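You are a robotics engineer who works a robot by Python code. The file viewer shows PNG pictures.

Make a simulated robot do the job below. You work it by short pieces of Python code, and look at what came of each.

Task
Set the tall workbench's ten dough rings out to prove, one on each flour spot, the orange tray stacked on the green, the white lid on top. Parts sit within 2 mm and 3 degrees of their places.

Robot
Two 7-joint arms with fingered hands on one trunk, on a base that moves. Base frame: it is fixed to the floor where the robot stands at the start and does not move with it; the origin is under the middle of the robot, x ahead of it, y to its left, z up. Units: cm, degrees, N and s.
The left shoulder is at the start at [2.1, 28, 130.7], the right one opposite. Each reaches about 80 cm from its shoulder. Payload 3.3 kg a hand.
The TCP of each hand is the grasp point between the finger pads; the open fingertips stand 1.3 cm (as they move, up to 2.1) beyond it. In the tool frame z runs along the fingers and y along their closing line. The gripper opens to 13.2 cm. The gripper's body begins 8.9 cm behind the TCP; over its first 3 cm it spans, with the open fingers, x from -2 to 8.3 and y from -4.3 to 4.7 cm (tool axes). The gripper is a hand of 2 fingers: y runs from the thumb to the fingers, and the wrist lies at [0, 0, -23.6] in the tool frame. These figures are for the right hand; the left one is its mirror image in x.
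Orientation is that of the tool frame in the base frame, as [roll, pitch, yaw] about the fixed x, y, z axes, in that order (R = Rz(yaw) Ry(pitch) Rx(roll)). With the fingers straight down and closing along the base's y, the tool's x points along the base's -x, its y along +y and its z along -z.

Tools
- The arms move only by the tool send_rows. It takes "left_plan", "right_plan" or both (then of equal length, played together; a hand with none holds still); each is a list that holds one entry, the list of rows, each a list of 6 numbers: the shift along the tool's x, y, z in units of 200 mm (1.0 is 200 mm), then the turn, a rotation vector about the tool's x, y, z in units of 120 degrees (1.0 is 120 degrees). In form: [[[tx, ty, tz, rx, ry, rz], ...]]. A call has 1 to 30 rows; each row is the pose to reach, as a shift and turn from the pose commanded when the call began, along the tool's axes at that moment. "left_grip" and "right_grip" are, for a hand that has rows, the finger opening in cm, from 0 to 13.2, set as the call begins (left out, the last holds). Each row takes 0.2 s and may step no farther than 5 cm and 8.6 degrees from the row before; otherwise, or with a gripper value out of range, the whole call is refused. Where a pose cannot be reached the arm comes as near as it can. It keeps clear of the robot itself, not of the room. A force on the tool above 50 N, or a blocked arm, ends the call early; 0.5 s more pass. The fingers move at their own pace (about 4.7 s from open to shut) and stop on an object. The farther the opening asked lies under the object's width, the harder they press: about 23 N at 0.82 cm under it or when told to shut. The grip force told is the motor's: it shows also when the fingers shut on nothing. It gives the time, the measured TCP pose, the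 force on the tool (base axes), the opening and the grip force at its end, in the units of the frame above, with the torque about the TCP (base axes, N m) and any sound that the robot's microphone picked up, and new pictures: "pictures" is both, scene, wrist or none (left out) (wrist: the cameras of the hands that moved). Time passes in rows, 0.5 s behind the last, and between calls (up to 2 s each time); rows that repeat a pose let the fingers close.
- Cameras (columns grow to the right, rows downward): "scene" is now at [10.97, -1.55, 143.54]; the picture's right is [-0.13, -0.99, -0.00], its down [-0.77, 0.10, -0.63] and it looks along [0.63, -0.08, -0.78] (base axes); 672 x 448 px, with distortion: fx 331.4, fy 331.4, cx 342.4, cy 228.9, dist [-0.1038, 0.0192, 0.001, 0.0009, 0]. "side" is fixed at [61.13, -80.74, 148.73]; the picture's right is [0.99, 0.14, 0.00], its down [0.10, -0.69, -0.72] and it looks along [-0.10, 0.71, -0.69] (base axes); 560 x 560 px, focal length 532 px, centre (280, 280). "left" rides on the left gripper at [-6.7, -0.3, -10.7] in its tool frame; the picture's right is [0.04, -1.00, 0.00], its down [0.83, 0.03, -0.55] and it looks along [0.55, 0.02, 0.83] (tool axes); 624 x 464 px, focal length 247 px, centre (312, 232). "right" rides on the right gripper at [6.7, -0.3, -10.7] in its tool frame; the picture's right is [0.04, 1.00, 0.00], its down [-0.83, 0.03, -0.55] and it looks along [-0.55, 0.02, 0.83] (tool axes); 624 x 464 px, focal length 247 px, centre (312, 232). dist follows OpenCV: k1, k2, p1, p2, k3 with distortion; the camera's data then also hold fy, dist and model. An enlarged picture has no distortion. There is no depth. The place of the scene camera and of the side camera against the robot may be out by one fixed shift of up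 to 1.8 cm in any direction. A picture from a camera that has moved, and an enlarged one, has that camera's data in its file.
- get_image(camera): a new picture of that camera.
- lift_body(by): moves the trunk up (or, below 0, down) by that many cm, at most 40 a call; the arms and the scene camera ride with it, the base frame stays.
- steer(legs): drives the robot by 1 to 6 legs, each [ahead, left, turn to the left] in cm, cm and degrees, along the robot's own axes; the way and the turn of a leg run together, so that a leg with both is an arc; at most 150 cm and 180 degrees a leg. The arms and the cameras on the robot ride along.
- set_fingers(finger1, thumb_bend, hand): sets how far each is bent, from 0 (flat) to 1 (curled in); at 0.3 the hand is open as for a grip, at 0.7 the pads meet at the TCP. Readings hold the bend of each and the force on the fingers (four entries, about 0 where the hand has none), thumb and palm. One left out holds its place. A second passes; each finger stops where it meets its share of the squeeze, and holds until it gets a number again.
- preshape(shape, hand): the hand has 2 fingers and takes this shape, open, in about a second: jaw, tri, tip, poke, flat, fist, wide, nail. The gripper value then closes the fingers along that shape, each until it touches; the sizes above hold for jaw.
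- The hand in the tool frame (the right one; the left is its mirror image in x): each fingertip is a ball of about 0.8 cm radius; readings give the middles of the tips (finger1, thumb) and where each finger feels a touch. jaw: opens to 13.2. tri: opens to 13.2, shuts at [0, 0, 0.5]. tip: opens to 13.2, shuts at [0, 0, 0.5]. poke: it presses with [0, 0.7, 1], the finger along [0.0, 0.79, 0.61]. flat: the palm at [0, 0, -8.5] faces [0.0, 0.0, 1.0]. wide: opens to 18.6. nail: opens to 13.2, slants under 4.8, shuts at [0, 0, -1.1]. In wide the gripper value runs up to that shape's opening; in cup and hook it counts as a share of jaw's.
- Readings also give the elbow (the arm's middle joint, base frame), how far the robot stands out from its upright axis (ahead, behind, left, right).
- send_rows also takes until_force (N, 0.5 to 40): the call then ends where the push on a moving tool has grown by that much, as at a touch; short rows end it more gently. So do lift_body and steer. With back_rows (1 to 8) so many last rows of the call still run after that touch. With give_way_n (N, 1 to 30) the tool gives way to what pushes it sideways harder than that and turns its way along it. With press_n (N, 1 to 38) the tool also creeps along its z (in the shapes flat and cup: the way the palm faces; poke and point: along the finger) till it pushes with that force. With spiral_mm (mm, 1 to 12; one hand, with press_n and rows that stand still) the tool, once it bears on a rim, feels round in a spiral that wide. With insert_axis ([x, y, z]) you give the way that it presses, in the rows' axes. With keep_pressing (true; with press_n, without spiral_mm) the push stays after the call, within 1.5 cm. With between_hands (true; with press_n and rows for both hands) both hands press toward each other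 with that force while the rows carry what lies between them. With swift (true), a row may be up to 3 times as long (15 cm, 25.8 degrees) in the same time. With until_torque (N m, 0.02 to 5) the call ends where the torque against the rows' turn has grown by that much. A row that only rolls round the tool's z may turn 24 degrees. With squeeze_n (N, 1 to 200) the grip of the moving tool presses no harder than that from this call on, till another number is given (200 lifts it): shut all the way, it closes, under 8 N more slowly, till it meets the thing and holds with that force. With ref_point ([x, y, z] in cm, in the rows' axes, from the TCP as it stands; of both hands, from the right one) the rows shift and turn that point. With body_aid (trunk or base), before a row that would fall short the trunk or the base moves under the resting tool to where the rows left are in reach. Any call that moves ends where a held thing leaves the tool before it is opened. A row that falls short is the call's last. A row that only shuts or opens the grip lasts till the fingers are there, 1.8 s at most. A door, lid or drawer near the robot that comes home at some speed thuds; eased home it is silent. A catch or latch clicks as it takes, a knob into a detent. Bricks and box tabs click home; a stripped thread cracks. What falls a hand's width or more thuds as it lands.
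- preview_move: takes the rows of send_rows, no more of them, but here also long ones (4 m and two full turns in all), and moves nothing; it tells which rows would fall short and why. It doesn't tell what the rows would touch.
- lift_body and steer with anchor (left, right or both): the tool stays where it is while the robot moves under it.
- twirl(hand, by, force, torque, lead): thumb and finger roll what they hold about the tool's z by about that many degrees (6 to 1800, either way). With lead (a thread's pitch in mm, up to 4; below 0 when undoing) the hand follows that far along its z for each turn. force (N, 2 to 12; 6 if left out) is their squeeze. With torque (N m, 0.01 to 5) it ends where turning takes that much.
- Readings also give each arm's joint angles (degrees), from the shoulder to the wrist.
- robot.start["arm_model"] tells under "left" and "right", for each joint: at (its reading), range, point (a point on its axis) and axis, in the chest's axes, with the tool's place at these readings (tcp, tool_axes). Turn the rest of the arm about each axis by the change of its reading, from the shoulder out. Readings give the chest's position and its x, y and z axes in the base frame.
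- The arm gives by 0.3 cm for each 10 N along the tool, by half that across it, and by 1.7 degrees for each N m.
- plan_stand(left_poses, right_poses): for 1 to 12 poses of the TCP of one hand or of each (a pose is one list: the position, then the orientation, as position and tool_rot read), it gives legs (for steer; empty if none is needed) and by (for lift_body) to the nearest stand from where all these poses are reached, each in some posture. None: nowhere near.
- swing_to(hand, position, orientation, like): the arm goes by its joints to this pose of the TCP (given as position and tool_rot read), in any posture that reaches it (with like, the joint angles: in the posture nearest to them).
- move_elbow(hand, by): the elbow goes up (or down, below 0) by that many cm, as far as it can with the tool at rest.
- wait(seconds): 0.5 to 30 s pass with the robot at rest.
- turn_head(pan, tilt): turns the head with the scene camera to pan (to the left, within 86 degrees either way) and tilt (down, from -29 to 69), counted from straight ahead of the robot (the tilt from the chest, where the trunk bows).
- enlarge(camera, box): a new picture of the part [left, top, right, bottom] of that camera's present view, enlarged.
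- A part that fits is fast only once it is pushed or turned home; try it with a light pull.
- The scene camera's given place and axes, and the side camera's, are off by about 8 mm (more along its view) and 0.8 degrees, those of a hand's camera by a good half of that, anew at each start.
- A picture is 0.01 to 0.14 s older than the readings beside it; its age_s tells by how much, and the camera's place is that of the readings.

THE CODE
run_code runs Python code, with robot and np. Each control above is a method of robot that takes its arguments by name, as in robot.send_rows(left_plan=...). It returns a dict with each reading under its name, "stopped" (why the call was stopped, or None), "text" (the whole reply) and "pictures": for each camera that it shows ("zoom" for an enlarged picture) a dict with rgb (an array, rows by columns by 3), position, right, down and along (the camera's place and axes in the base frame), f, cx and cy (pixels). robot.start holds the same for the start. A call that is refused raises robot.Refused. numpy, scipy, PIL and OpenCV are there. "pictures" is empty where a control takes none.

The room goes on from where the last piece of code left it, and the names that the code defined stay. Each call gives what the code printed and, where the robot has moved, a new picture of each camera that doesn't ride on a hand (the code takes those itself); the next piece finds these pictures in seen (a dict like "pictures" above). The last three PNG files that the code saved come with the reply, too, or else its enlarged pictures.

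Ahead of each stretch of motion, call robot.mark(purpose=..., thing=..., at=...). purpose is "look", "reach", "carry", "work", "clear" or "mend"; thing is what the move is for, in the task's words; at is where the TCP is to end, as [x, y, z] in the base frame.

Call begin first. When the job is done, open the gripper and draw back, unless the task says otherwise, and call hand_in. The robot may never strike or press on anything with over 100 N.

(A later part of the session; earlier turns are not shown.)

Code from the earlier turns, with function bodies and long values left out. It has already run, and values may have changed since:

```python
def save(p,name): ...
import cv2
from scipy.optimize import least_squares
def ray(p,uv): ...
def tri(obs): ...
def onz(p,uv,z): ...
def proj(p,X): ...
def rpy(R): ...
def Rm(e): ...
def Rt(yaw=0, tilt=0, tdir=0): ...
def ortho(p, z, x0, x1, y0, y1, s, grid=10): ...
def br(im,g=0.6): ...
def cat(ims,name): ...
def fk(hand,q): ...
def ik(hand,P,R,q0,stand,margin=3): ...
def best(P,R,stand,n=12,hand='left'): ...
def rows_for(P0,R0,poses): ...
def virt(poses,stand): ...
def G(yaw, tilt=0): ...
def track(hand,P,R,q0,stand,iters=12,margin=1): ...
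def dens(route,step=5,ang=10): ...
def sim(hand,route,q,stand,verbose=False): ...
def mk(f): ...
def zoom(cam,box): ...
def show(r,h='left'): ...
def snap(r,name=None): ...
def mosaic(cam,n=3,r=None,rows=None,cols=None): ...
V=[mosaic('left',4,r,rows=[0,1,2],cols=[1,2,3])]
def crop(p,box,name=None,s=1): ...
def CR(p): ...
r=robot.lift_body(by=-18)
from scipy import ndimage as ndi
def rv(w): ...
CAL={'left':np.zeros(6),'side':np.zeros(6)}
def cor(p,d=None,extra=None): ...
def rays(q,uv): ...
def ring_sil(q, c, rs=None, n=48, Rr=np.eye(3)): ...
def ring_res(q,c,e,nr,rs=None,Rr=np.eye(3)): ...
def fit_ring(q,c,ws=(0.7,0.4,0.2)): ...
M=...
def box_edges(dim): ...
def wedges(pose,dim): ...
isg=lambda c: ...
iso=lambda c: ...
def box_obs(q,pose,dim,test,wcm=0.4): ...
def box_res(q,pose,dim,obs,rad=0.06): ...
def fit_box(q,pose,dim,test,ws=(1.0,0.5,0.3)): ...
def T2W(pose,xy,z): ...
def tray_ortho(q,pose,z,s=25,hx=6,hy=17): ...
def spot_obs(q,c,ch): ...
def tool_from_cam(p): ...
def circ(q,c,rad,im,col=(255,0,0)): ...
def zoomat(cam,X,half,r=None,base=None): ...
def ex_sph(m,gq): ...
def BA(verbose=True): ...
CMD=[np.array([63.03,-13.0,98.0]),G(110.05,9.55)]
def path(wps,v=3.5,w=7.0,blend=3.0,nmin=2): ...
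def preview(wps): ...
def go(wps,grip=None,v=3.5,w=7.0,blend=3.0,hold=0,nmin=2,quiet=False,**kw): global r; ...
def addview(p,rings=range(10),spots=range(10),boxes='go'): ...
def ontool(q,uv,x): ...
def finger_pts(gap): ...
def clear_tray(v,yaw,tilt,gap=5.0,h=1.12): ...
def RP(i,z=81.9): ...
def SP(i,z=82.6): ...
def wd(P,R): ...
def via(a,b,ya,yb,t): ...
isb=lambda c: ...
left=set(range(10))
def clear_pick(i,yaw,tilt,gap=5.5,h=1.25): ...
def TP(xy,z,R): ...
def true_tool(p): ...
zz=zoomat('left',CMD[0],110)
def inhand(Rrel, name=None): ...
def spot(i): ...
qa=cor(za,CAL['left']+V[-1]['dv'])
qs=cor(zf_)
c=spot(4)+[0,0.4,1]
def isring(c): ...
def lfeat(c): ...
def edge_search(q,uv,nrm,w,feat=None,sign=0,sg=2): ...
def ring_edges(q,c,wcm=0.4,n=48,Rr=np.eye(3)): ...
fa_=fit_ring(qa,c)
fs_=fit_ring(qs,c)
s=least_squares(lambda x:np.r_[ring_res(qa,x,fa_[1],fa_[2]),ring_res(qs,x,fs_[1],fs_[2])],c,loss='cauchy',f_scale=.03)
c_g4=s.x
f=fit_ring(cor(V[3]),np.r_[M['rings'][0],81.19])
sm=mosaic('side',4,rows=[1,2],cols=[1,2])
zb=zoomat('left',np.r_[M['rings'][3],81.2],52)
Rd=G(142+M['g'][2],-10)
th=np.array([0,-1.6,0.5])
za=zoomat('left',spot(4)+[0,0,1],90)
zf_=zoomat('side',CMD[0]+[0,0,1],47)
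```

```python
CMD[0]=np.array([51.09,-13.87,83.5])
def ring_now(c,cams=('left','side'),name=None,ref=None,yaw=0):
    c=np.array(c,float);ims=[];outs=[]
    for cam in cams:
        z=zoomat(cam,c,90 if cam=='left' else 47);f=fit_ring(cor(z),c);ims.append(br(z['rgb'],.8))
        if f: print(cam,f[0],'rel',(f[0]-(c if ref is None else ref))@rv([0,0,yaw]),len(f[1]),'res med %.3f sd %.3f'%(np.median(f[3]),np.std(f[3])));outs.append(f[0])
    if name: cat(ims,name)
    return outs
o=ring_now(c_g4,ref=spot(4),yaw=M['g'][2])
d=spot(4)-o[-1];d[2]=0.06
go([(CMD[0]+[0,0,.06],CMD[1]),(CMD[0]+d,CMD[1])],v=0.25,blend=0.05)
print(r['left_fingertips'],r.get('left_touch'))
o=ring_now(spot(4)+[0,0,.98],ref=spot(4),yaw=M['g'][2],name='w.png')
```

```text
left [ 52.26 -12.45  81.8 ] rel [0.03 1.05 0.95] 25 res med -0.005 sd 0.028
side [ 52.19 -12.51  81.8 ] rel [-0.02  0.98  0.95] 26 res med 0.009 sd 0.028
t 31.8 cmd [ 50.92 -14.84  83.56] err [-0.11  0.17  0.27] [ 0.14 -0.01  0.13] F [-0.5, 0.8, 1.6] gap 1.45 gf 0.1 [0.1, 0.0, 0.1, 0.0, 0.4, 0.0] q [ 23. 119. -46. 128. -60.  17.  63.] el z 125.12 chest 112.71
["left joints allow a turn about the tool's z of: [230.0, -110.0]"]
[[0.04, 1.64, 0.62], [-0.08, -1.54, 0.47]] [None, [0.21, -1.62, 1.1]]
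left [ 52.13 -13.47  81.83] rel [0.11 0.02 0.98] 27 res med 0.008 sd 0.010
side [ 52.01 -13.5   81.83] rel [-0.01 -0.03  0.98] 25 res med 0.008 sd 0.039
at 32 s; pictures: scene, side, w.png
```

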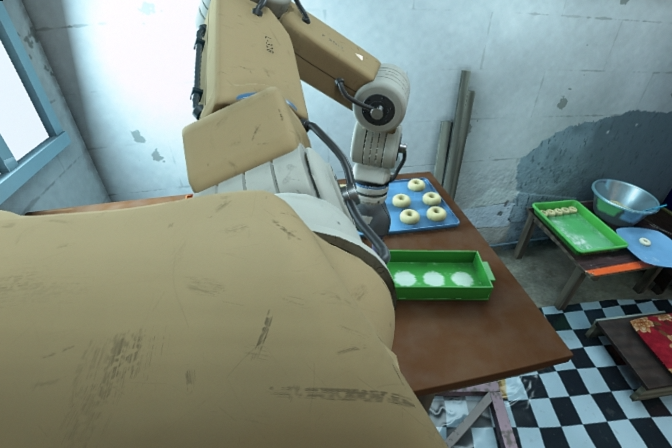

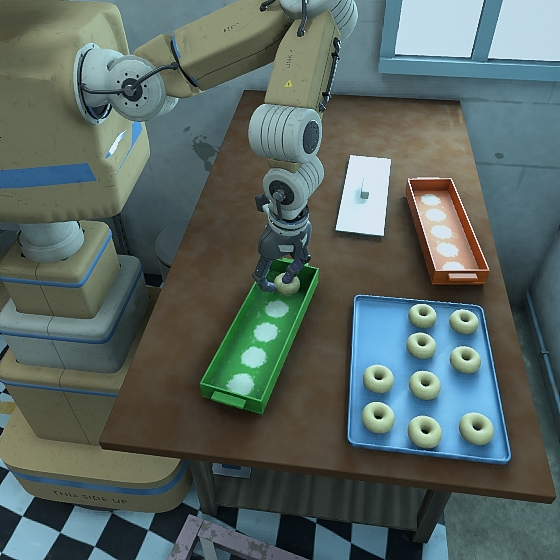

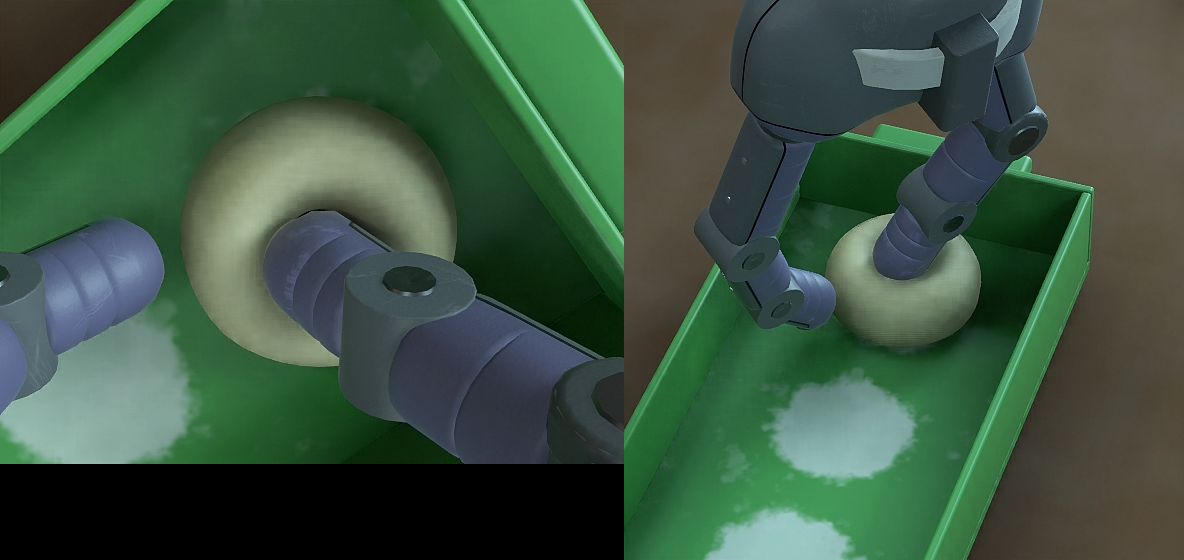

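```python
CMD[0]=CMD[0]+[-0.11,0.14,0.03]
def ring_in_tool(cw,name=None):
    # free ring's centre in the tool frame, by outline alone
    z=zoomat('left',cw,70);q=cor(z);Pn,Rn=tool_from_cam(z);c=np.array(cw,float)
    for w in (.5,.25,.12):
        e,nr=ring_edges(q,c,w,72);s=least_squares(lambda x:ring_res(q,x,e,nr),c,loss='cauchy',f_scale=w/5);c=s.x
    if name: save(z,name)
    o=Rn.T@(c-Pn);X=CMD[0]+CMD[1]@o;print('ring by hand camera',X,'vs map',X-cw,'n',len(e),'rms %.3f'%np.std(s.fun));return X
robot.mark(purpose='clear',thing='dough ring',at=list(CMD[0]+[0,0,3]))
go([(CMD[0]+[0,0,3],CMD[1])])
i=4;R=G(142,12);print(clear_pick(i,142,12,5.4,0.9))
w=[TP(M['rings'][i],87,R),TP(M['rings'][i],83.4,R)];print(preview(w+[TP(M['rings'][i],81.1,R)]))
robot.mark(purpose='reach',thing='dough ring',at=list(TP(M['rings'][i],81.1,R)[0]))
go(w,grip=5.4)
X=ring_in_tool(np.r_[M['rings'][i],M['zr']],'w.png')
ring_now(spot(4)+[0,0,.97],cams=['side'],ref=spot(4),yaw=M['g'][2],name='s.png');
```

```text
t 32.6 cmd [ 50.81 -14.7   86.59] err [-0.06 -0.11  0.07] [ 0.06 -0.07  0.13] F [0.4, 0.1, -0.2] gap 1.45 gf 0.1 [0.0, 0.1, 0.0, 0.0, 0.0, 0.0] q [ 24. 123. -43. 129. -62.  22.  63.] el z 126.67 chest 112.71
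["left joints allow a turn about the tool's z of: [230.0, -110.0]"]
0.9
every row is in reach
t 36.2 cmd [ 81.58 -26.16  83.89] err [ 0.01 -0.13  0.08] [ 0.14  0.02 -0.08] F [1.2, -0.1, -0.1] gap 5.38 gf 0.1 [0.0, 0.0, 0.0, 0.1, 0.0, 0.1] q [-47. 111. -10.  41. -35.  45.  43.] el z 116.91 chest 112.71
["left joints allow a turn about the tool's z of: [290.0, -150.0]"]
ring by hand camera [ 81.49 -26.18  81.25] vs map [-0.17  0.04  0.06] n 72 rms 0.014
side [ 52.02 -13.5   81.82] rel [ 0.01 -0.03  0.97] 30 res med 0.005 sd 0.025
at 36 s; pictures: scene, side, w.png, s.png
```

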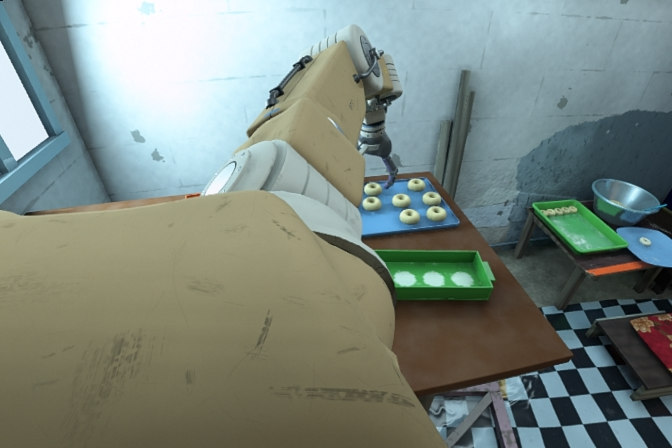

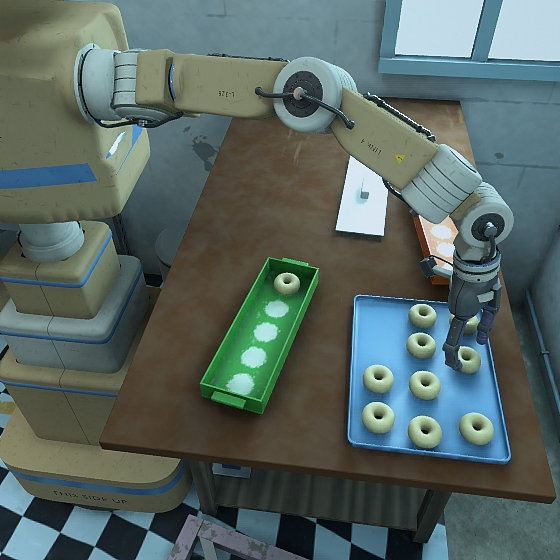

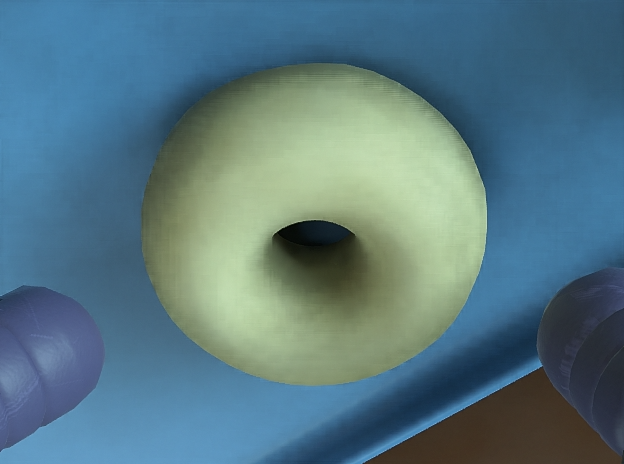

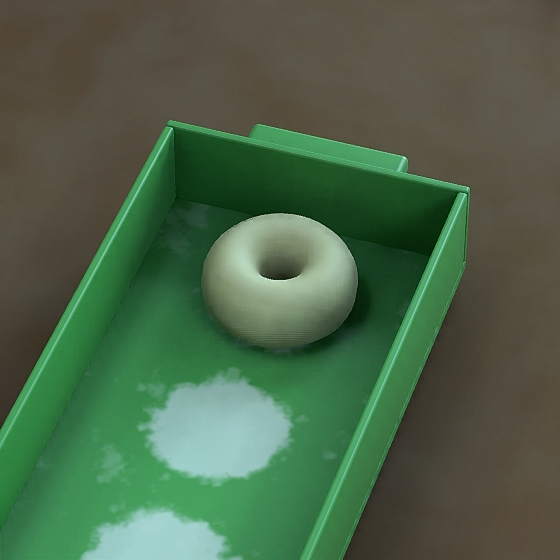

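```python
def inhand(Rrel,prior=None,name=None):
    z=zoom('left',[250,180,390,284]);z['cam']='left';z['cx']-=.5;z['cy']-=.5;z['rgb']=np.ascontiguousarray(z['rgb'])
    q=cor(z);Pn,Rn=tool_from_cam(z);x=np.array([0,0,.5,0.97])
    RR=lambda s:Rn@np.diag([1,s,1])@Rrel
    for w in (.5,.25,.12):
        e,nr=ring_edges(q,Pn+Rn@x[:3],w,72,RR(x[3]));s=least_squares(lambda x:ring_res(q,Pn+Rn@x[:3],e,nr,None,RR(x[3])),x,loss='cauchy',f_scale=w/5);x=s.x
    oc=Rn.T@(q['position']-Pn);up=Rrel[:,2];d=x[:3]-oc
    o=x[:3] if prior is None else oc+d*((prior-oc)@up)/(d@up)
    print('in hand free',x,'level-held',o,'n',len(e),'rms %.3f'%np.std(s.fun));IH.append(z['rgb']);return o,x[:3]
IH=[]
go([TP(X,X[2]-0.14,R)],v=1.2)
hp=R.T@(X-CMD[0]);Rrel=R.T.copy();print(hp)
go([tuple(CMD)],grip=3.8,squeeze_n=2,nmin=1);print(r['left_fingertips'],r.get('left_touch'))
h0,_=inhand(Rrel,hp)
Rp=G(141+M['g'][2],12);goal=spot(3)+[0,0,.97]-Rp@h0
robot.mark(purpose='carry',thing='dough ring',at=list(goal))
go([(CMD[0]+[0,0,1.5],R)]);print(r['left_fingertips'],r.get('left_touch'))
h1,_=inhand(Rrel,hp);cat(IH,'w.png')
```

```text
t 37.3 cmd [ 81.41 -26.12  81.6 ] err [ 0.05 -0.24  0.28] [ 0.14  0.02 -0.08] F [0.8, 0.2, 3.5] gap 5.38 gf 0.0 [2.5, 0.0, 0.0, 0.0, 0.0, 0.0] q [-52. 110.  -7.  42. -32.  44.  46.] el z 116.01 chest 112.71
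["left joints allow a turn about the tool's z of: [280.0, -140.0]"]
[ 0.03 -0.    0.36]
t 38.3 cmd [ 81.41 -26.12  81.6 ] err [ 0.03 -0.23  0.3 ] [ 0.14  0.02 -0.08] F [-0.6, 1.2, 3.2] gap 4.21 gf 2.0 [4.0, 0.0, 0.0, 0.1, 1.8, 0.1] q [-52. 110.  -7.  42. -32.  44.  46.] el z 116.01 chest 112.71
["left joints allow a turn about the tool's z of: [280.0, -140.0]"]
[[-0.04, 2.96, 0.48], [-0.03, -2.88, 0.47]] [[-0.28, 2.68, 1.08], [-0.22, -2.53, 0.7]]
in hand free [-0.19  0.08  0.51  0.97] level-held [-0.32  0.08  0.29] n 63 rms 0.011
t 39.2 cmd [ 81.41 -26.12  83.1 ] err [-0.08 -0.07  0.03] [ 0.14  0.02 -0.08] F [0.3, 0.2, 0.0] gap 4.11 gf 2.0 [1.3, 0.1, 0.0, 0.0, 1.2, 0.0] q [-47. 111.  -9.  43. -35.  44.  44.] el z 116.79 chest 112.71
["left joints allow a turn about the tool's z of: [290.0, -150.0]"]
[[-0.04, 2.96, 0.48], [0.05, -2.74, 0.37]] [[0.06, 2.25, 0.54], [0.03, -2.14, 0.43]]
in hand free [-0.23  0.09  0.43  0.94] level-held [-0.31  0.08  0.29] n 61 rms 0.012
at 39 s; pictures: scene, side, w.png
```

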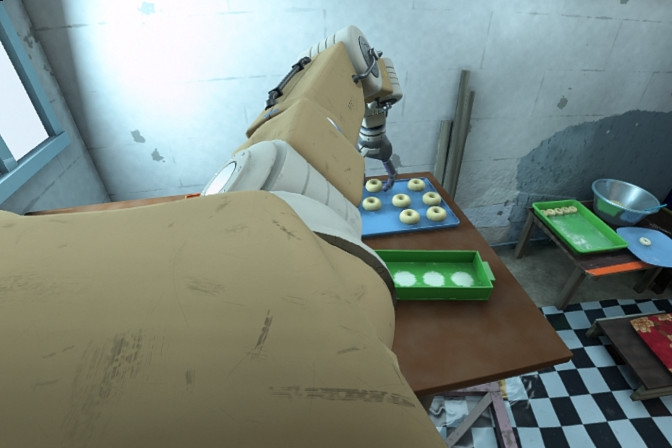

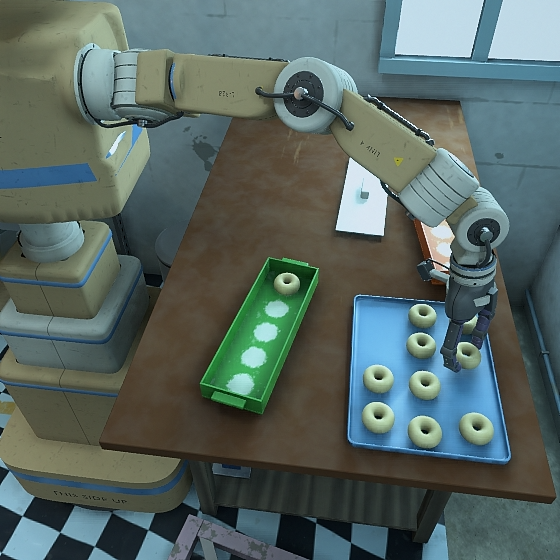

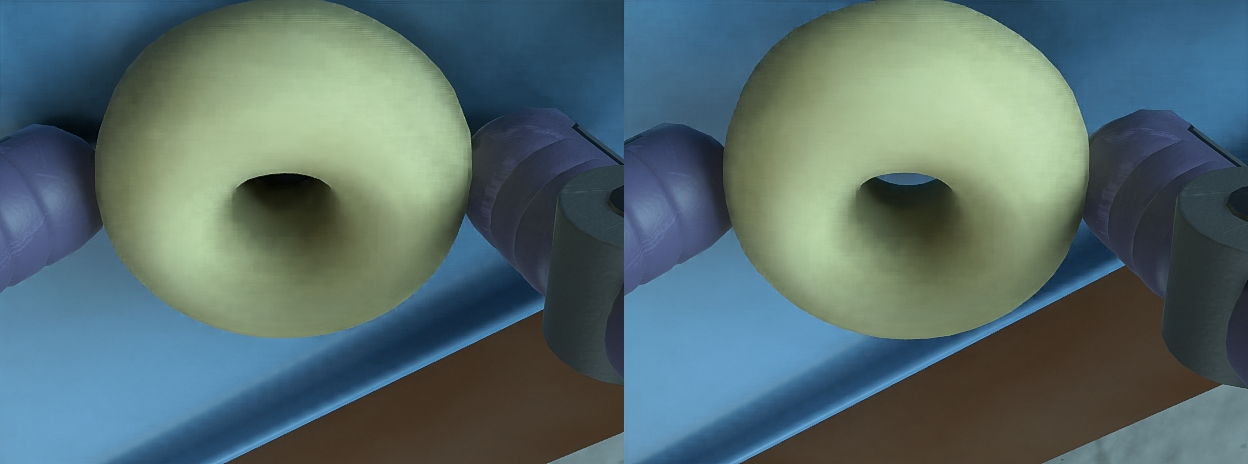

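```python
hp=np.array([-0.2,0.08,0.5]);goal=spot(3)+[0,0,.97]-Rp@hp
go([(CMD[0]+[0,0,4],R),(goal+[0,0,5],Rp),(goal+[0,0,0.7],Rp)],v=4,blend=2.2);print(r['left_fingertips'],r.get('left_touch'))
left.discard(4)
IH=[];h1,_=inhand(Rrel,hp)
o=ring_now(spot(3)+[0,0,.97+.7],ref=spot(3),yaw=0,name='s.png');cat(IH,'w.png')
```

```text
t 43.2 cmd [ 51.05 -18.87  83.05] err [ 0.01 -0.11  0.11] [0.29 0.12 0.07] F [0.2, 0.2, -0.8] gap 4.05 gf 1.8 [1.1, 0.0, 0.1, 0.0, 1.2, 0.0] q [  6. 132. -49. 142. -28. -12.  70.] el z 130.51 chest 112.67
["left joints allow a turn about the tool's z of: [240.0, -100.0]"]
[[0.04, 2.79, 0.47], [0.05, -2.74, 0.37]] [[0.01, 2.1, 0.46], [0.01, -2.06, 0.41]]
in hand free [-0.19  0.03  0.44  0.91] level-held [-0.15  0.03  0.51] n 55 rms 0.010
left [ 50.97 -19.16  82.52] rel [ 0.04 -0.31  1.67] 32 res med 0.005 sd 0.069
side [ 50.95 -19.12  82.52] rel [ 0.02 -0.27  1.67] 28 res med -0.005 sd 0.048
at 43 s; pictures: scene, side, s.png, w.png
```

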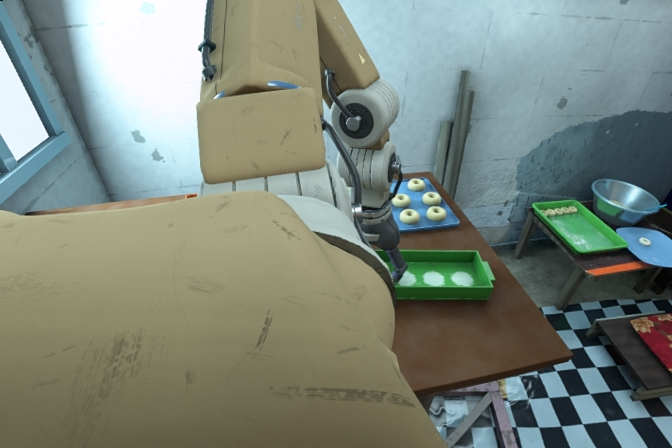

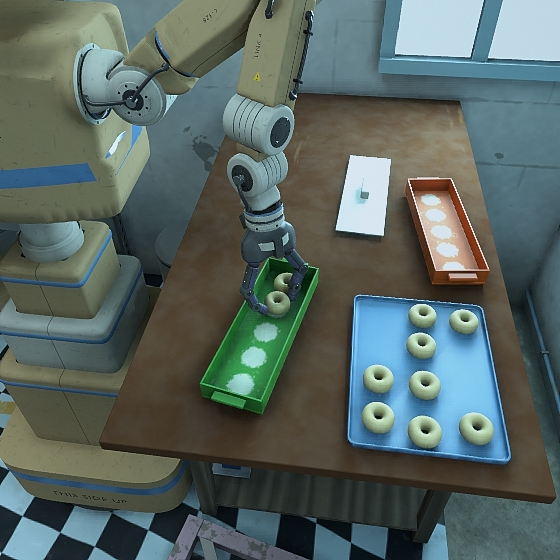

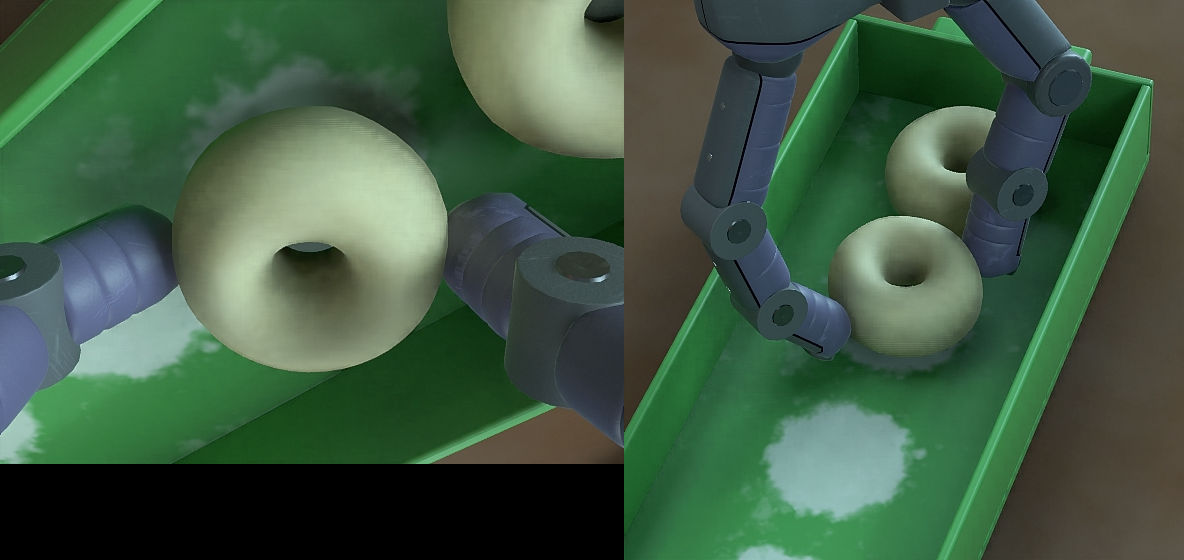

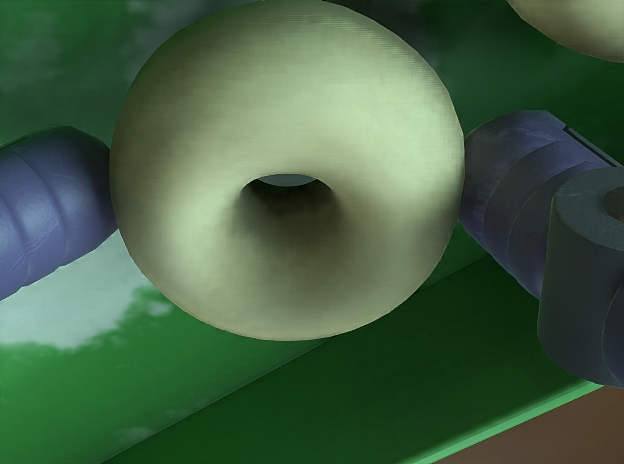

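```python
CMD[0]=CMD[0]+[-0.02,-0.1,0.07]
def held(Rrel,name=None):
    # held ring in the world: hand camera (by the commanded pose) and side camera together
    z=zoom('left',[244,172,396,285]);z['cam']='left';z['cx']-=.5;z['cy']-=.5;z['rgb']=np.ascontiguousarray(z['rgb'])
    q=cor(z);Pn,Rn=tool_from_cam(z);x=np.array([0,0,.5,0.93]);RR=lambda s:Rn@np.diag([1,s,1])@Rrel
    for w in (.5,.25,.12):
        e,nr=ring_edges(q,Pn+Rn@x[:3],w,72,RR(x[3]));s=least_squares(lambda x:ring_res(q,Pn+Rn@x[:3],e,nr,None,RR(x[3])),x,loss='cauchy',f_scale=w/5);x=s.x
    oc=Rn.T@(q['position']-Pn);h=oc+(x[:3]-oc)*(1+0.1*(1-x[3]))
    Pe=(CMD[0]+Pn+np.array(r['left_position']))/3;Xh=Pe+CMD[1]@h
    zs=zoomat('side',Xh,47);qs=cor(zs);c=Xh.copy();n=0
    for w in (.4,.2,.12):
        e2,n2=ring_edges(qs,c,w,72,RR(x[3]))
        if len(e2)<15:break
        s2=least_squares(lambda y:np.r_[ring_res(qs,y,e2,n2,None,RR(x[3])),(y-Xh)*[.12,.12,.2]],c,loss='cauchy',f_scale=w/5);c=s2.x;n=(np.abs(s2.fun[:-3])<.04).sum()
    if n<28 or np.linalg.norm(c-Xh)>.4: c=Xh
    print('held: tool',h,'squash %.2f'%x[3],'n',len(e),'rms %.3f'%np.std(s.fun),'hand',Xh,'with side',c,n)
    if name: cat([z['rgb'],br(zs['rgb'],.8)],name)
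    return c
c=held(Rrel);d=spot(3)+[0,0,1.0]-c;print(d)
assert np.linalg.norm(d[:2])<0.45 and -1.1<d[2]<-0.4
go([(CMD[0]+d*[1,1,.4],Rp),(CMD[0]+d,Rp)],v=0.5,blend=.1)
robot.mark(purpose='clear',thing='dough ring',at=list(CMD[0]+[0,0,4]))
go([tuple(CMD)],grip=4.9,nmin=1)
o=ring_now(spot(3)+[0,0,.97],ref=spot(3),yaw=M['g'][2],name='s.png')
```

```text
held: tool [-0.13  0.03  0.54] squash 0.91 n 58 rms 0.010 hand [ 51.01 -19.    82.61] with side [ 51.01 -19.    82.61] 52
[-0.09  0.14 -0.75]
t 43.9 cmd [ 50.94 -18.83  82.37] err [0.07 0.11 0.15] [0.29 0.12 0.07] F [0.1, 0.0, 2.6] gap 4.12 gf 2.1 [3.5, 0.0, 0.0, 0.0, 2.4, 0.0] q [  5. 130. -50. 142. -28. -14.  70.] el z 129.92 chest 112.63
["left joints allow a turn about the tool's z of: [240.0, -100.0]"]
t 45.2 cmd [ 50.94 -18.83  82.37] err [0.12 0.08 0.12] [0.36 0.04 0.09] F [0.5, 1.2, 3.3] gap 4.99 gf 0.1 [2.2, 0.1, 0.0, 0.1, 0.9, 0.1] q [  5. 130. -50. 142. -28. -14.  70.] el z 129.73 chest 112.62
["left joints allow a turn about the tool's z of: [240.0, -100.0]"]
left [ 51.18 -18.84  81.82] rel [0.25 0.06 0.97] 34 res med -0.009 sd 0.029
side [ 51.08 -18.88  81.82] rel [ 0.15 -0.    0.97] 30 res med -0.002 sd 0.030
at 45 s; pictures: scene, side, s.png
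```

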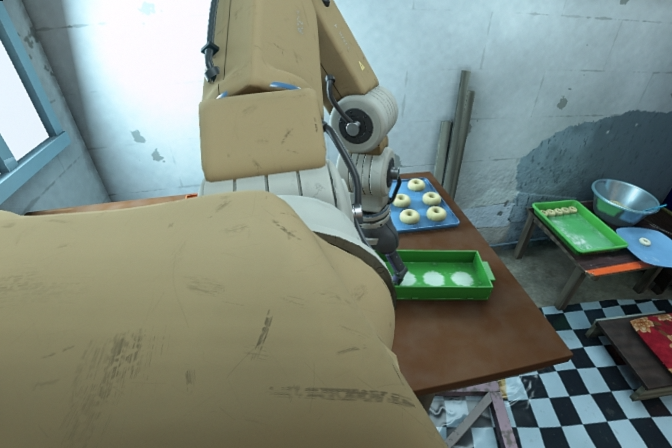

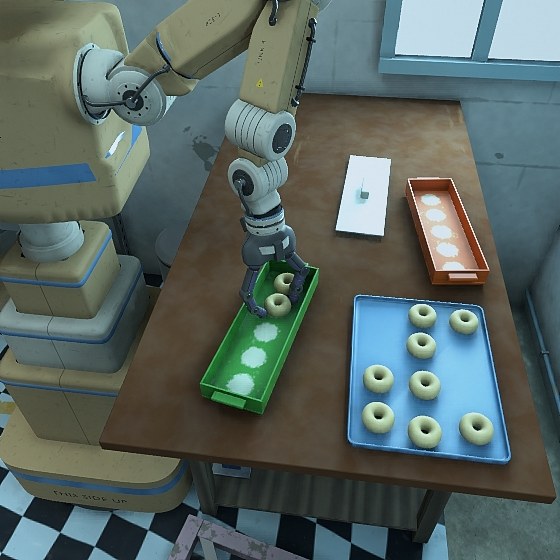

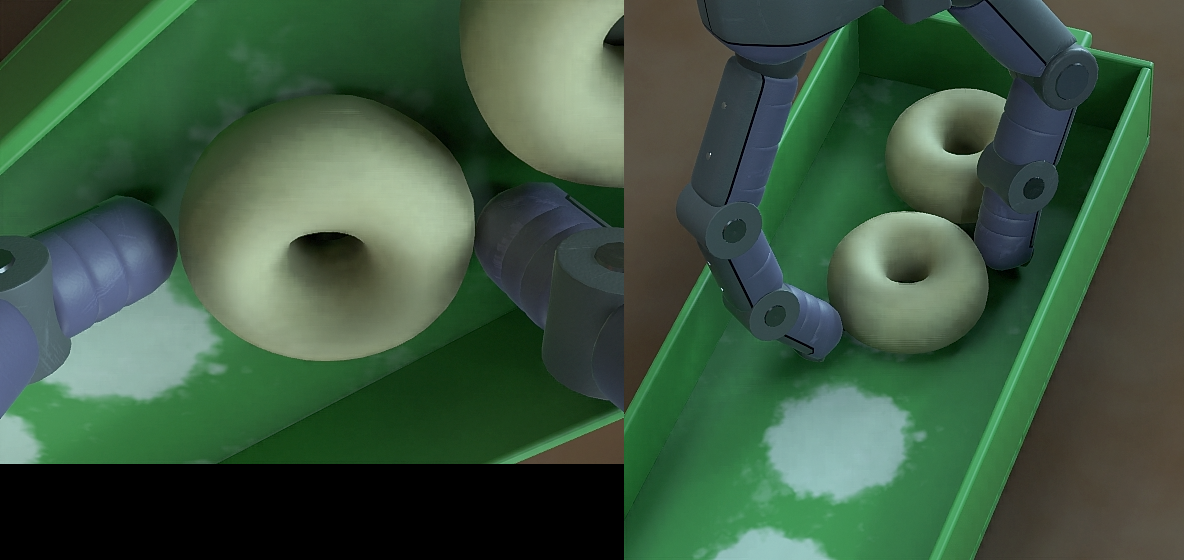

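```python
def localize(p,keys='g',known={},spots=()):
    dv=np.zeros(6);sig=np.array([.1,.1,.1,.15,.15,.15])
    for w in (.5,.25):
        q=cor(p,CAL['left']+dv)
        ob={k:box_obs(q,M[k],M['dim'],isg if k=='g' else iso,w) for k in keys}
        ro=[(c,)+ring_edges(q,c,w*.7) for c in known.values()];ro=[a for a in ro if len(a[1])>20]
        so=[(i,spot_obs(q,np.r_[M['spots'][i],M['zf']],0 if i<5 else 2)) for i in spots];so=[(i,o[0]) for i,o in so if o and 11.2<o[2]<13.5]
        def f(x):
            q=cor(p,CAL['left']+x);o=[box_res(q,M[k],M['dim'],ob[k]) for k in keys]+[ring_res(q,c,e,n)*.5 for c,e,n in ro]
            o+=[2*(onz(q,uv,M['zf'][0])[:2]-M['spots'][i]) for i,uv in so]
            return np.r_[np.concatenate(o),x/sig*.025]
        s=least_squares(f,dv,loss='cauchy',f_scale=w/5);dv=s.x
    p['dv']=dv;print('loc',dv,{k:[(a,len(b)) for a,b in ob[k]] for k in keys},len(ro),len(so),'mad %.3f'%np.median(np.abs(s.fun)));return cor(p)
placed={4:np.array([52.02,-13.5,81.82])}
p=mosaic('left',2,r);q=localize(p,'g',{},[0,1])
for i in (3,4):
    f=fit_ring(q,spot(i)+[0,0,.97],(.4,.2));print(i,(f[0]-spot(i))@rv([0,0,M['g'][2]]),len(f[1]),np.round(f[3],2))
print(fit_box(cor(mosaic('side',4,rows=[1,2],cols=[1,2])),M['g'],M['dim'],isg,(.4,.2))[0],M['g'])
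save({'rgb':p['small']},'w.png')
```

```text
loc [-0.11 -0.01  0.01  0.05  0.06 -0.1 ] {'g': [(0, 18), (1, 6), (3, 5), (6, 23), (11, 4)]} 0 0 mad 0.003
3 [0.15 0.02 0.97] 35 [-0.02 -0.12  0.01 -0.    0.01  0.01  0.02  0.02 -0.    0.   -0.02 -0.03  0.01 -0.04 -0.04 -0.03 -0.02 -0.02 -0.    0.01  0.01  0.01  0.02  0.02
  0.02  0.01  0.01  0.   -0.   -0.02 -0.02 -0.01 -0.02 -0.02  0.04]
4 [ 0.02 -0.04  0.97] 29 [-0.01  0.01 -0.   -0.01 -0.02 -0.02 -0.01 -0.01 -0.   -0.    0.01  0.01  0.    0.    0.01  0.02  0.   -0.01 -0.02 -0.02 -0.01  0.01  0.    0.01
  0.   -0.01 -0.02 -0.01 -0.01]
[ 49.84 -24.24 -11.44] [ 49.84 -24.23 -11.45]
at 45 s; pictures: w.png
```

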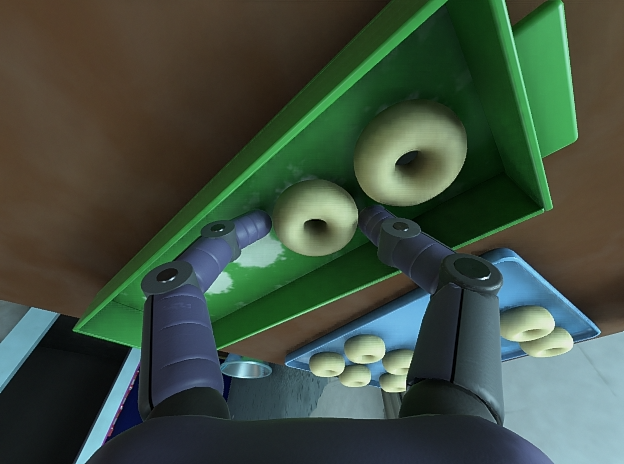

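```python
go([(CMD[0]+[0,0,.35],Rp),(CMD[0]+[0,0,4],Rp)],blend=0.3,v=2)
o=ring_now(spot(3)+[0,0,.97],cams=['side'],ref=spot(3),yaw=M['g'][2],name='s.png')
for t in (20,22,24,26,28):
    for y in (135,143):
        R=G(y,t);print(t,y,clear_pick(9,y,t,5.3,1.15),wd(*TP(M['rings'][9],81.3,R)),preview([TP(M['rings'][9],86,R),TP(M['rings'][9],81.3,R)])[:150])
```

```text
t 46.5 cmd [ 50.94 -18.83  86.37] err [ 0.02 -0.1  -0.08] [ 0.28 -0.02 -0.01] F [-0.3, 0.0, 0.3] gap 5.03 gf 0.0 [0.0, 0.0, 0.0, 0.0, 0.0, 0.1] q [  1. 144. -51. 144. -16.  -6.  70.] el z 134.54 chest 112.54
["left joints allow a turn about the tool's z of: [240.0, -100.0]"]
side [ 51.08 -18.88  81.82] rel [0.15 0.01 0.97] 29 res med -0.002 sd 0.031
20 135 0.5 56.3 left hand would fall short: row 1, 2 (row 1: joint 1 at its end (1 is at the shoulder); short by 0.3 cm and 0.0 degrees; the last pose is in reach wit
20 143 0.4 56.1 left hand would fall short: row 1, 2 (row 1: joint 1 at its end (1 is at the shoulder); short by 0.3 cm and 0.0 degrees; another posture of the arm re
22 135 0.5 55.6 left hand would fall short: row 2 (row 2: joint 1 at its end (1 is at the shoulder); short by 3.1 cm and 0.0 degrees; another posture of the arm reach
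22 143 0.4 55.4 left hand would fall short: row 2 (row 2: joint 1 at its end (1 is at the shoulder); short by 3.0 cm and 0.0 degrees; another posture of the arm reach
24 135 0.5 54.9 left hand would fall short: row 2 (row 2: joint 1 at its end (1 is at the shoulder); short by 1.4 cm and 0.0 degrees; another posture of the arm reach
24 143 0.4 54.7 left hand would fall short: row 2 (row 2: joint 1 at its end (1 is at the shoulder); short by 1.2 cm and 0.0 degrees; another posture of the arm reach
26 135 0.5 54.2 every row is in reach
26 143 0.4 54.0 every row is in reach
28 135 0.5 53.6 every row is in reach
28 143 0.4 53.3 every row is in reach
at 46 s; pictures: scene, side, s.png
```

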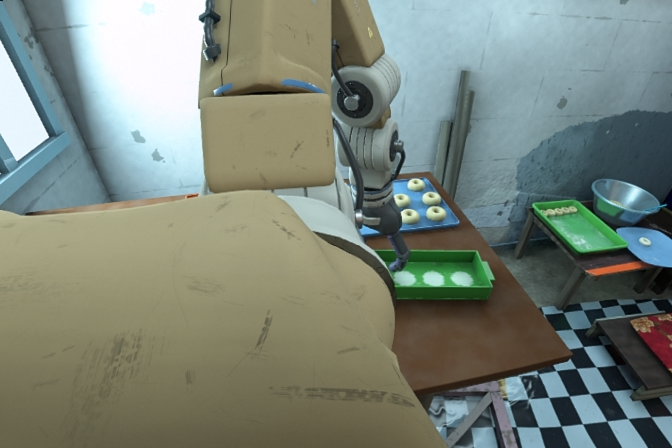

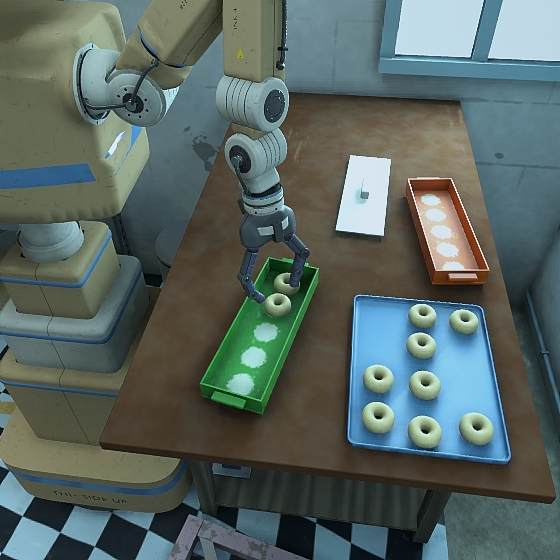

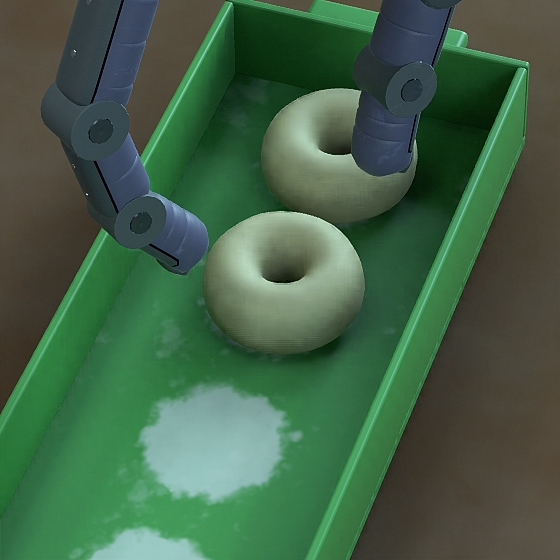

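```python
def yaw_of(R): return np.degrees(np.arctan2(-R[0,1],R[1,1]))
YAW=[129.5]
def arc(a,b,y0,y1,t0,t1):
    n=int(abs(y1-y0)//70)+1
    return [(a+(b-a)*k/n,G(y0+(y1-y0)*k/n,t0+(t1-t0)*k/n)) for k in range(1,n+1)]
def tilt_of(R): return np.degrees(np.arcsin(R[2,0]))
def reach_ring(i,yaw,tilt,gap=5.3,up=0):
    global Rrel,TILT,XR
    R=G(yaw,tilt);a=CMD[0]+[0,0,up]
    w=([(a,CMD[1])] if up else [])+arc(a,TP(M['rings'][i],86.3,R)[0],YAW[0],yaw,tilt_of(CMD[1]),tilt)+[TP(M['rings'][i],83.5,R)]
    pv=preview(w+[TP(M['rings'][i],81.3,R)]);print(pv,clear_pick(i,yaw,tilt,gap,1.15));assert pv.startswith('every')
    robot.mark(purpose='reach',thing='dough ring',at=list(TP(M['rings'][i],81.3,R)[0]))
    go(w,v=4.2,w=7.8,blend=2.0,grip=None if up else gap);YAW[0]=yaw;TILT=tilt;Rrel=R.T.copy()
    assert not r['stopped']
    XR=ring_in_tool(np.r_[M['rings'][i],M['zr']]);assert np.linalg.norm(XR-np.r_[M['rings'][i],M['zr']])<.45
def pinch(i,gap=5.3,dz=0.0):
    R=CMD[1];xh=R[:,0]*[1,1,0];xh/=np.linalg.norm(xh)
    go([TP(XR-0.05*xh,XR[2]+dz,R)],v=1.2,grip=gap)
    go([tuple(CMD)],grip=3.85,squeeze_n=2,nmin=1);print(r['left_fingertips'],r.get('left_touch'))
    left.discard(i);return held(Rrel,'w.png')
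reach_ring(9,138,27)
c=pinch(9)
```

```text
every row is in reach 0.6
t 50.0 cmd [ 81.63 -38.16  83.95] err [ 0.07 -0.01 -0.02] [ 0.13  0.28 -0.25] F [-0.9, -0.8, 0.3] gap 5.25 gf 0.0 [0.1, 0.1, 0.1, 0.0, 0.0, 0.0] q [-57. 118.  -4.  46. -17.  30.  60.] el z 116.97 chest 112.59
["left joints allow a turn about the tool's z of: [270.0, -130.0]"]
ring by hand camera [ 81.64 -38.28  81.29] vs map [-0.16  0.03  0.1 ] n 69 rms 0.017
t 51.3 cmd [ 81.43 -38.1   81.73] err [-0.09 -0.    0.23] [ 0.13  0.15 -0.2 ] F [1.2, -0.5, 2.9] gap 5.25 gf 0.0 [1.7, 0.0, 0.1, 0.1, 1.4, 0.0] q [-62. 117.  -1.  46. -15.  28.  62.] el z 115.67 chest 112.6
["left joints allow a turn about the tool's z of: [260.0, -120.0]"]
t 52.3 cmd [ 81.43 -38.1   81.73] err [-0.05 -0.08  0.17] [-0.07  0.19 -0.19] F [-1.2, -2.1, 3.4] gap 4.32 gf 2.2 [3.9, 0.0, 0.1, 0.1, 1.1, 0.0] q [-62. 117.  -1.  46. -15.  28.  62.] el z 115.92 chest 112.74
["left joints allow a turn about the tool's z of: [260.0, -120.0]"]
[[-0.01, 3.07, 0.49], [0.02, -2.92, 0.32]] [[-0.32, 2.85, 1.27], [-0.23, -2.41, 0.58]]
held: tool [-0.04  0.11  0.6 ] squash 0.97 n 63 rms 0.018 hand [ 81.55 -38.39  81.29] with side [ 81.55 -38.39  81.29] 65
at 52 s; pictures: scene, side, w.png
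```

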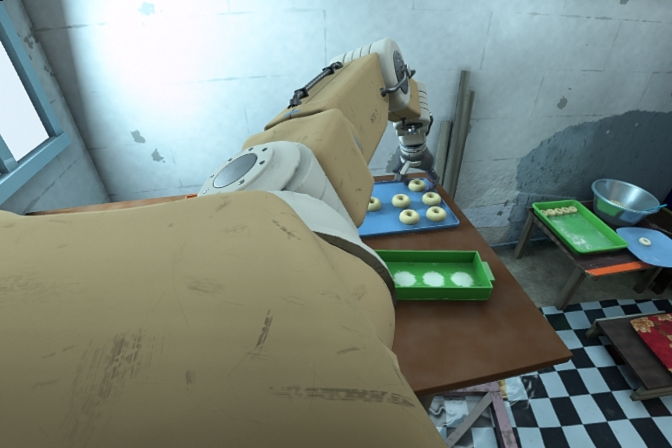

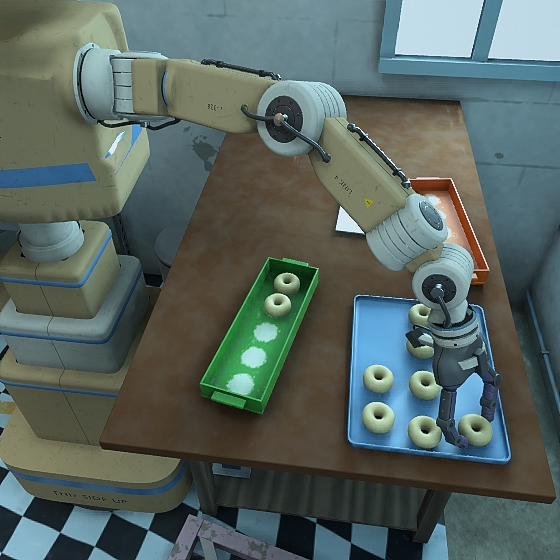

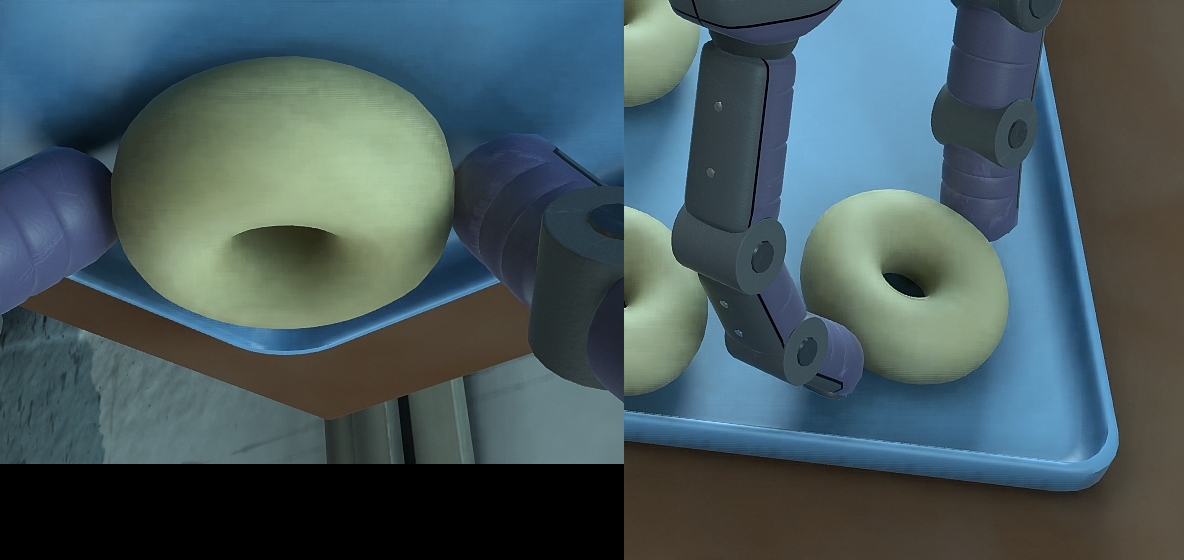

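```python
def carry_ring(si,yaw,h=np.array([-0.05,0.05,0.55]),hover=0.8,ztop=86.6):
    Rp=G(yaw,TILT);goal=spot(si)+[0,0,1.0]-Rp@h
    a=CMD[0].copy();a[2]=ztop-.3;b=goal.copy();b[2]=ztop+.4
    w=[(a,CMD[1])]+arc(a,b,YAW[0],yaw,TILT,TILT)+[(goal+[0,0,hover],Rp)]
    pv=preview(w+[(goal,Rp)]);print(pv);assert pv.startswith('every')
    robot.mark(purpose='carry',thing='dough ring',at=list(goal))
    go(w,v=4.2,w=7.8,blend=1.6);YAW[0]=yaw
    assert not r['stopped']
    c=held(Rrel,'w.png');d=spot(si)+[0,0,1.0]-c;print('to go',d);return d
robot.mark(purpose='carry',thing='dough ring',at=list(spot(1)+[0,0,1.5]))
go([(CMD[0]+[0,0,1.2],CMD[1])]);print(r.get('left_touch'))
c2=held(Rrel)
if c2[2]-c[2]>0.85: d=carry_ring(1,158)
```

```text
t 53.1 cmd [ 81.43 -38.1   82.93] err [ 0.04 -0.05 -0.08] [ 0.07  0.21 -0.25] F [-0.5, 0.3, -0.2] gap 4.22 gf 1.9 [1.2, 0.0, 0.0, 0.0, 1.2, 0.1] q [-59. 117.  -3.  47. -16.  28.  61.] el z 116.38 chest 112.66
["left joints allow a turn about the tool's z of: [270.0, -130.0]"]
[[0.15, 2.19, 0.49], [-0.15, -2.19, 0.45]]
held: tool [0.03 0.07 0.71] squash 0.95 n 71 rms 0.021 hand [ 81.69 -38.42  82.27] with side [ 81.6  -38.59  82.38] 65
every row is in reach
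t 56.9 cmd [ 48.58 -29.49  83.17] err [-0.24 -0.07  0.13] [ 0.12  0.06 -0.05] F [-0.9, -0.2, -0.6] gap 4.04 gf 2.1 [1.1, 0.1, 0.1, 0.0, 1.1, 0.0] q [-43. 133.  19. 138. -67. -21. 143.] el z 125.0 chest 112.71
["left joints allow a turn about the tool's z of: [310.0, -30.0]"]
held: tool [-0.14  0.06  0.49] squash 0.90 n 48 rms 0.010 hand [ 48.58 -29.64  82.71] with side [ 48.58 -29.64  82.71] 52
to go [ 0.16  0.02 -0.86]
at 57 s; pictures: scene, side, w.png
```

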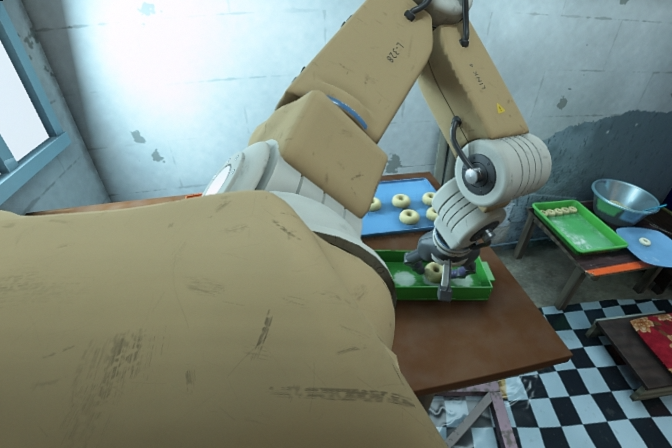

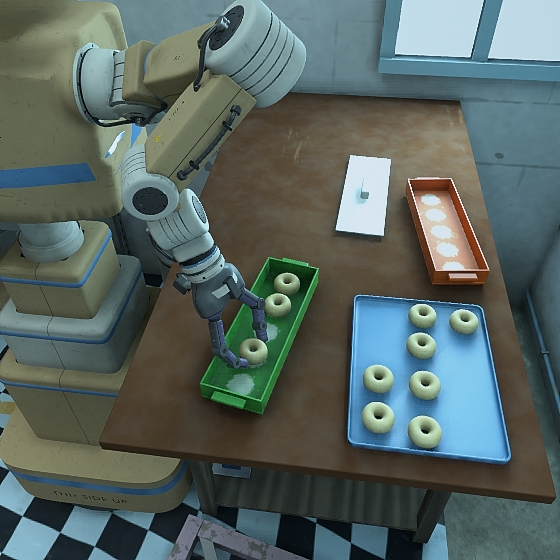

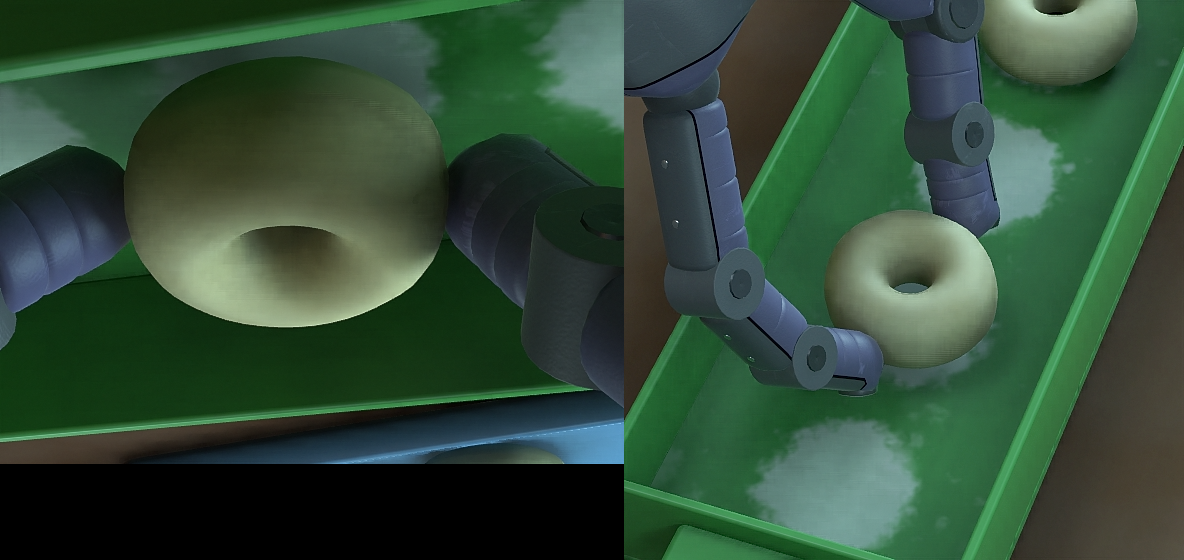

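```python
def set_ring(si,d,gap=4.9,lift=0.12):
    assert np.linalg.norm(d[:2])<0.5 and -2.3<d[2]<-0.3
    d=d+[0,0,lift];Rp=CMD[1]
    go([(CMD[0]+d*[1,1,.35],Rp),(CMD[0]+d,Rp)],v=0.6,blend=.1)
    robot.mark(purpose='clear',thing='dough ring',at=list(CMD[0]+[0,0,4]))
    go([tuple(CMD)],grip=gap,nmin=1)
    return ring_now(spot(si)+[0,0,.97],ref=spot(si),yaw=M['g' if si<5 else 'o'][2],name='s.png')
o=set_ring(1,d)
print({y:clear_pick(2,y,12,5.3,1.15) for y in (140,150,160,170,180)},wd(*TP(M['rings'][2],81.3,G(160,8))))
print({y:clear_pick(8,y,14,5.3,1.15) for y in (90,100,105,110,115,120)},wd(*TP(M['rings'][8],81.3,G(110,15))))
print({y:clear_pick(7,y,14,5.3,1.15) for y in (125,130,135,140,145)})
```

```text
t 57.7 cmd [ 48.74 -29.47  82.43] err [-0.   -0.03  0.06] [ 0.12  0.06 -0.05] F [0.3, -0.7, 0.9] gap 4.04 gf 2.2 [1.9, 0.0, 0.0, 0.1, 1.2, 0.0] q [-44. 132.  19. 137. -67. -22. 143.] el z 124.2 chest 112.71
["left joints allow a turn about the tool's z of: [310.0, -30.0]"]
t 59.0 cmd [ 48.74 -29.47  82.43] err [-0.02 -0.03  0.06] [ 0.04  0.09 -0.1 ] F [-0.2, 0.1, 0.2] gap 4.87 gf 0.2 [0.3, 0.0, 0.0, 0.1, 0.1, 0.0] q [-44. 132.  19. 137. -67. -22. 143.] el z 124.2 chest 112.71
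["left joints allow a turn about the tool's z of: [310.0, -30.0]"]
left [ 49.36 -29.84  81.82] rel [ 0.64 -0.1   0.97] 30 res med 0.007 sd 0.029
side [ 49.04 -29.76  81.82] rel [ 0.32 -0.08  0.97] 31 res med -0.007 sd 0.035
{140: 0.2, 150: 0.2, 160: -0.1, 170: -0.2, 180: -0.2} 52.9
{90: -0.3, 100: 0.1, 105: 0.3, 110: 0.6, 115: 0.3, 120: 0.1} 54.1
{125: 0.1, 130: 0.2, 135: 0.4, 140: 0.5, 145: 0.4}
at 59 s; pictures: scene, side, s.png
```

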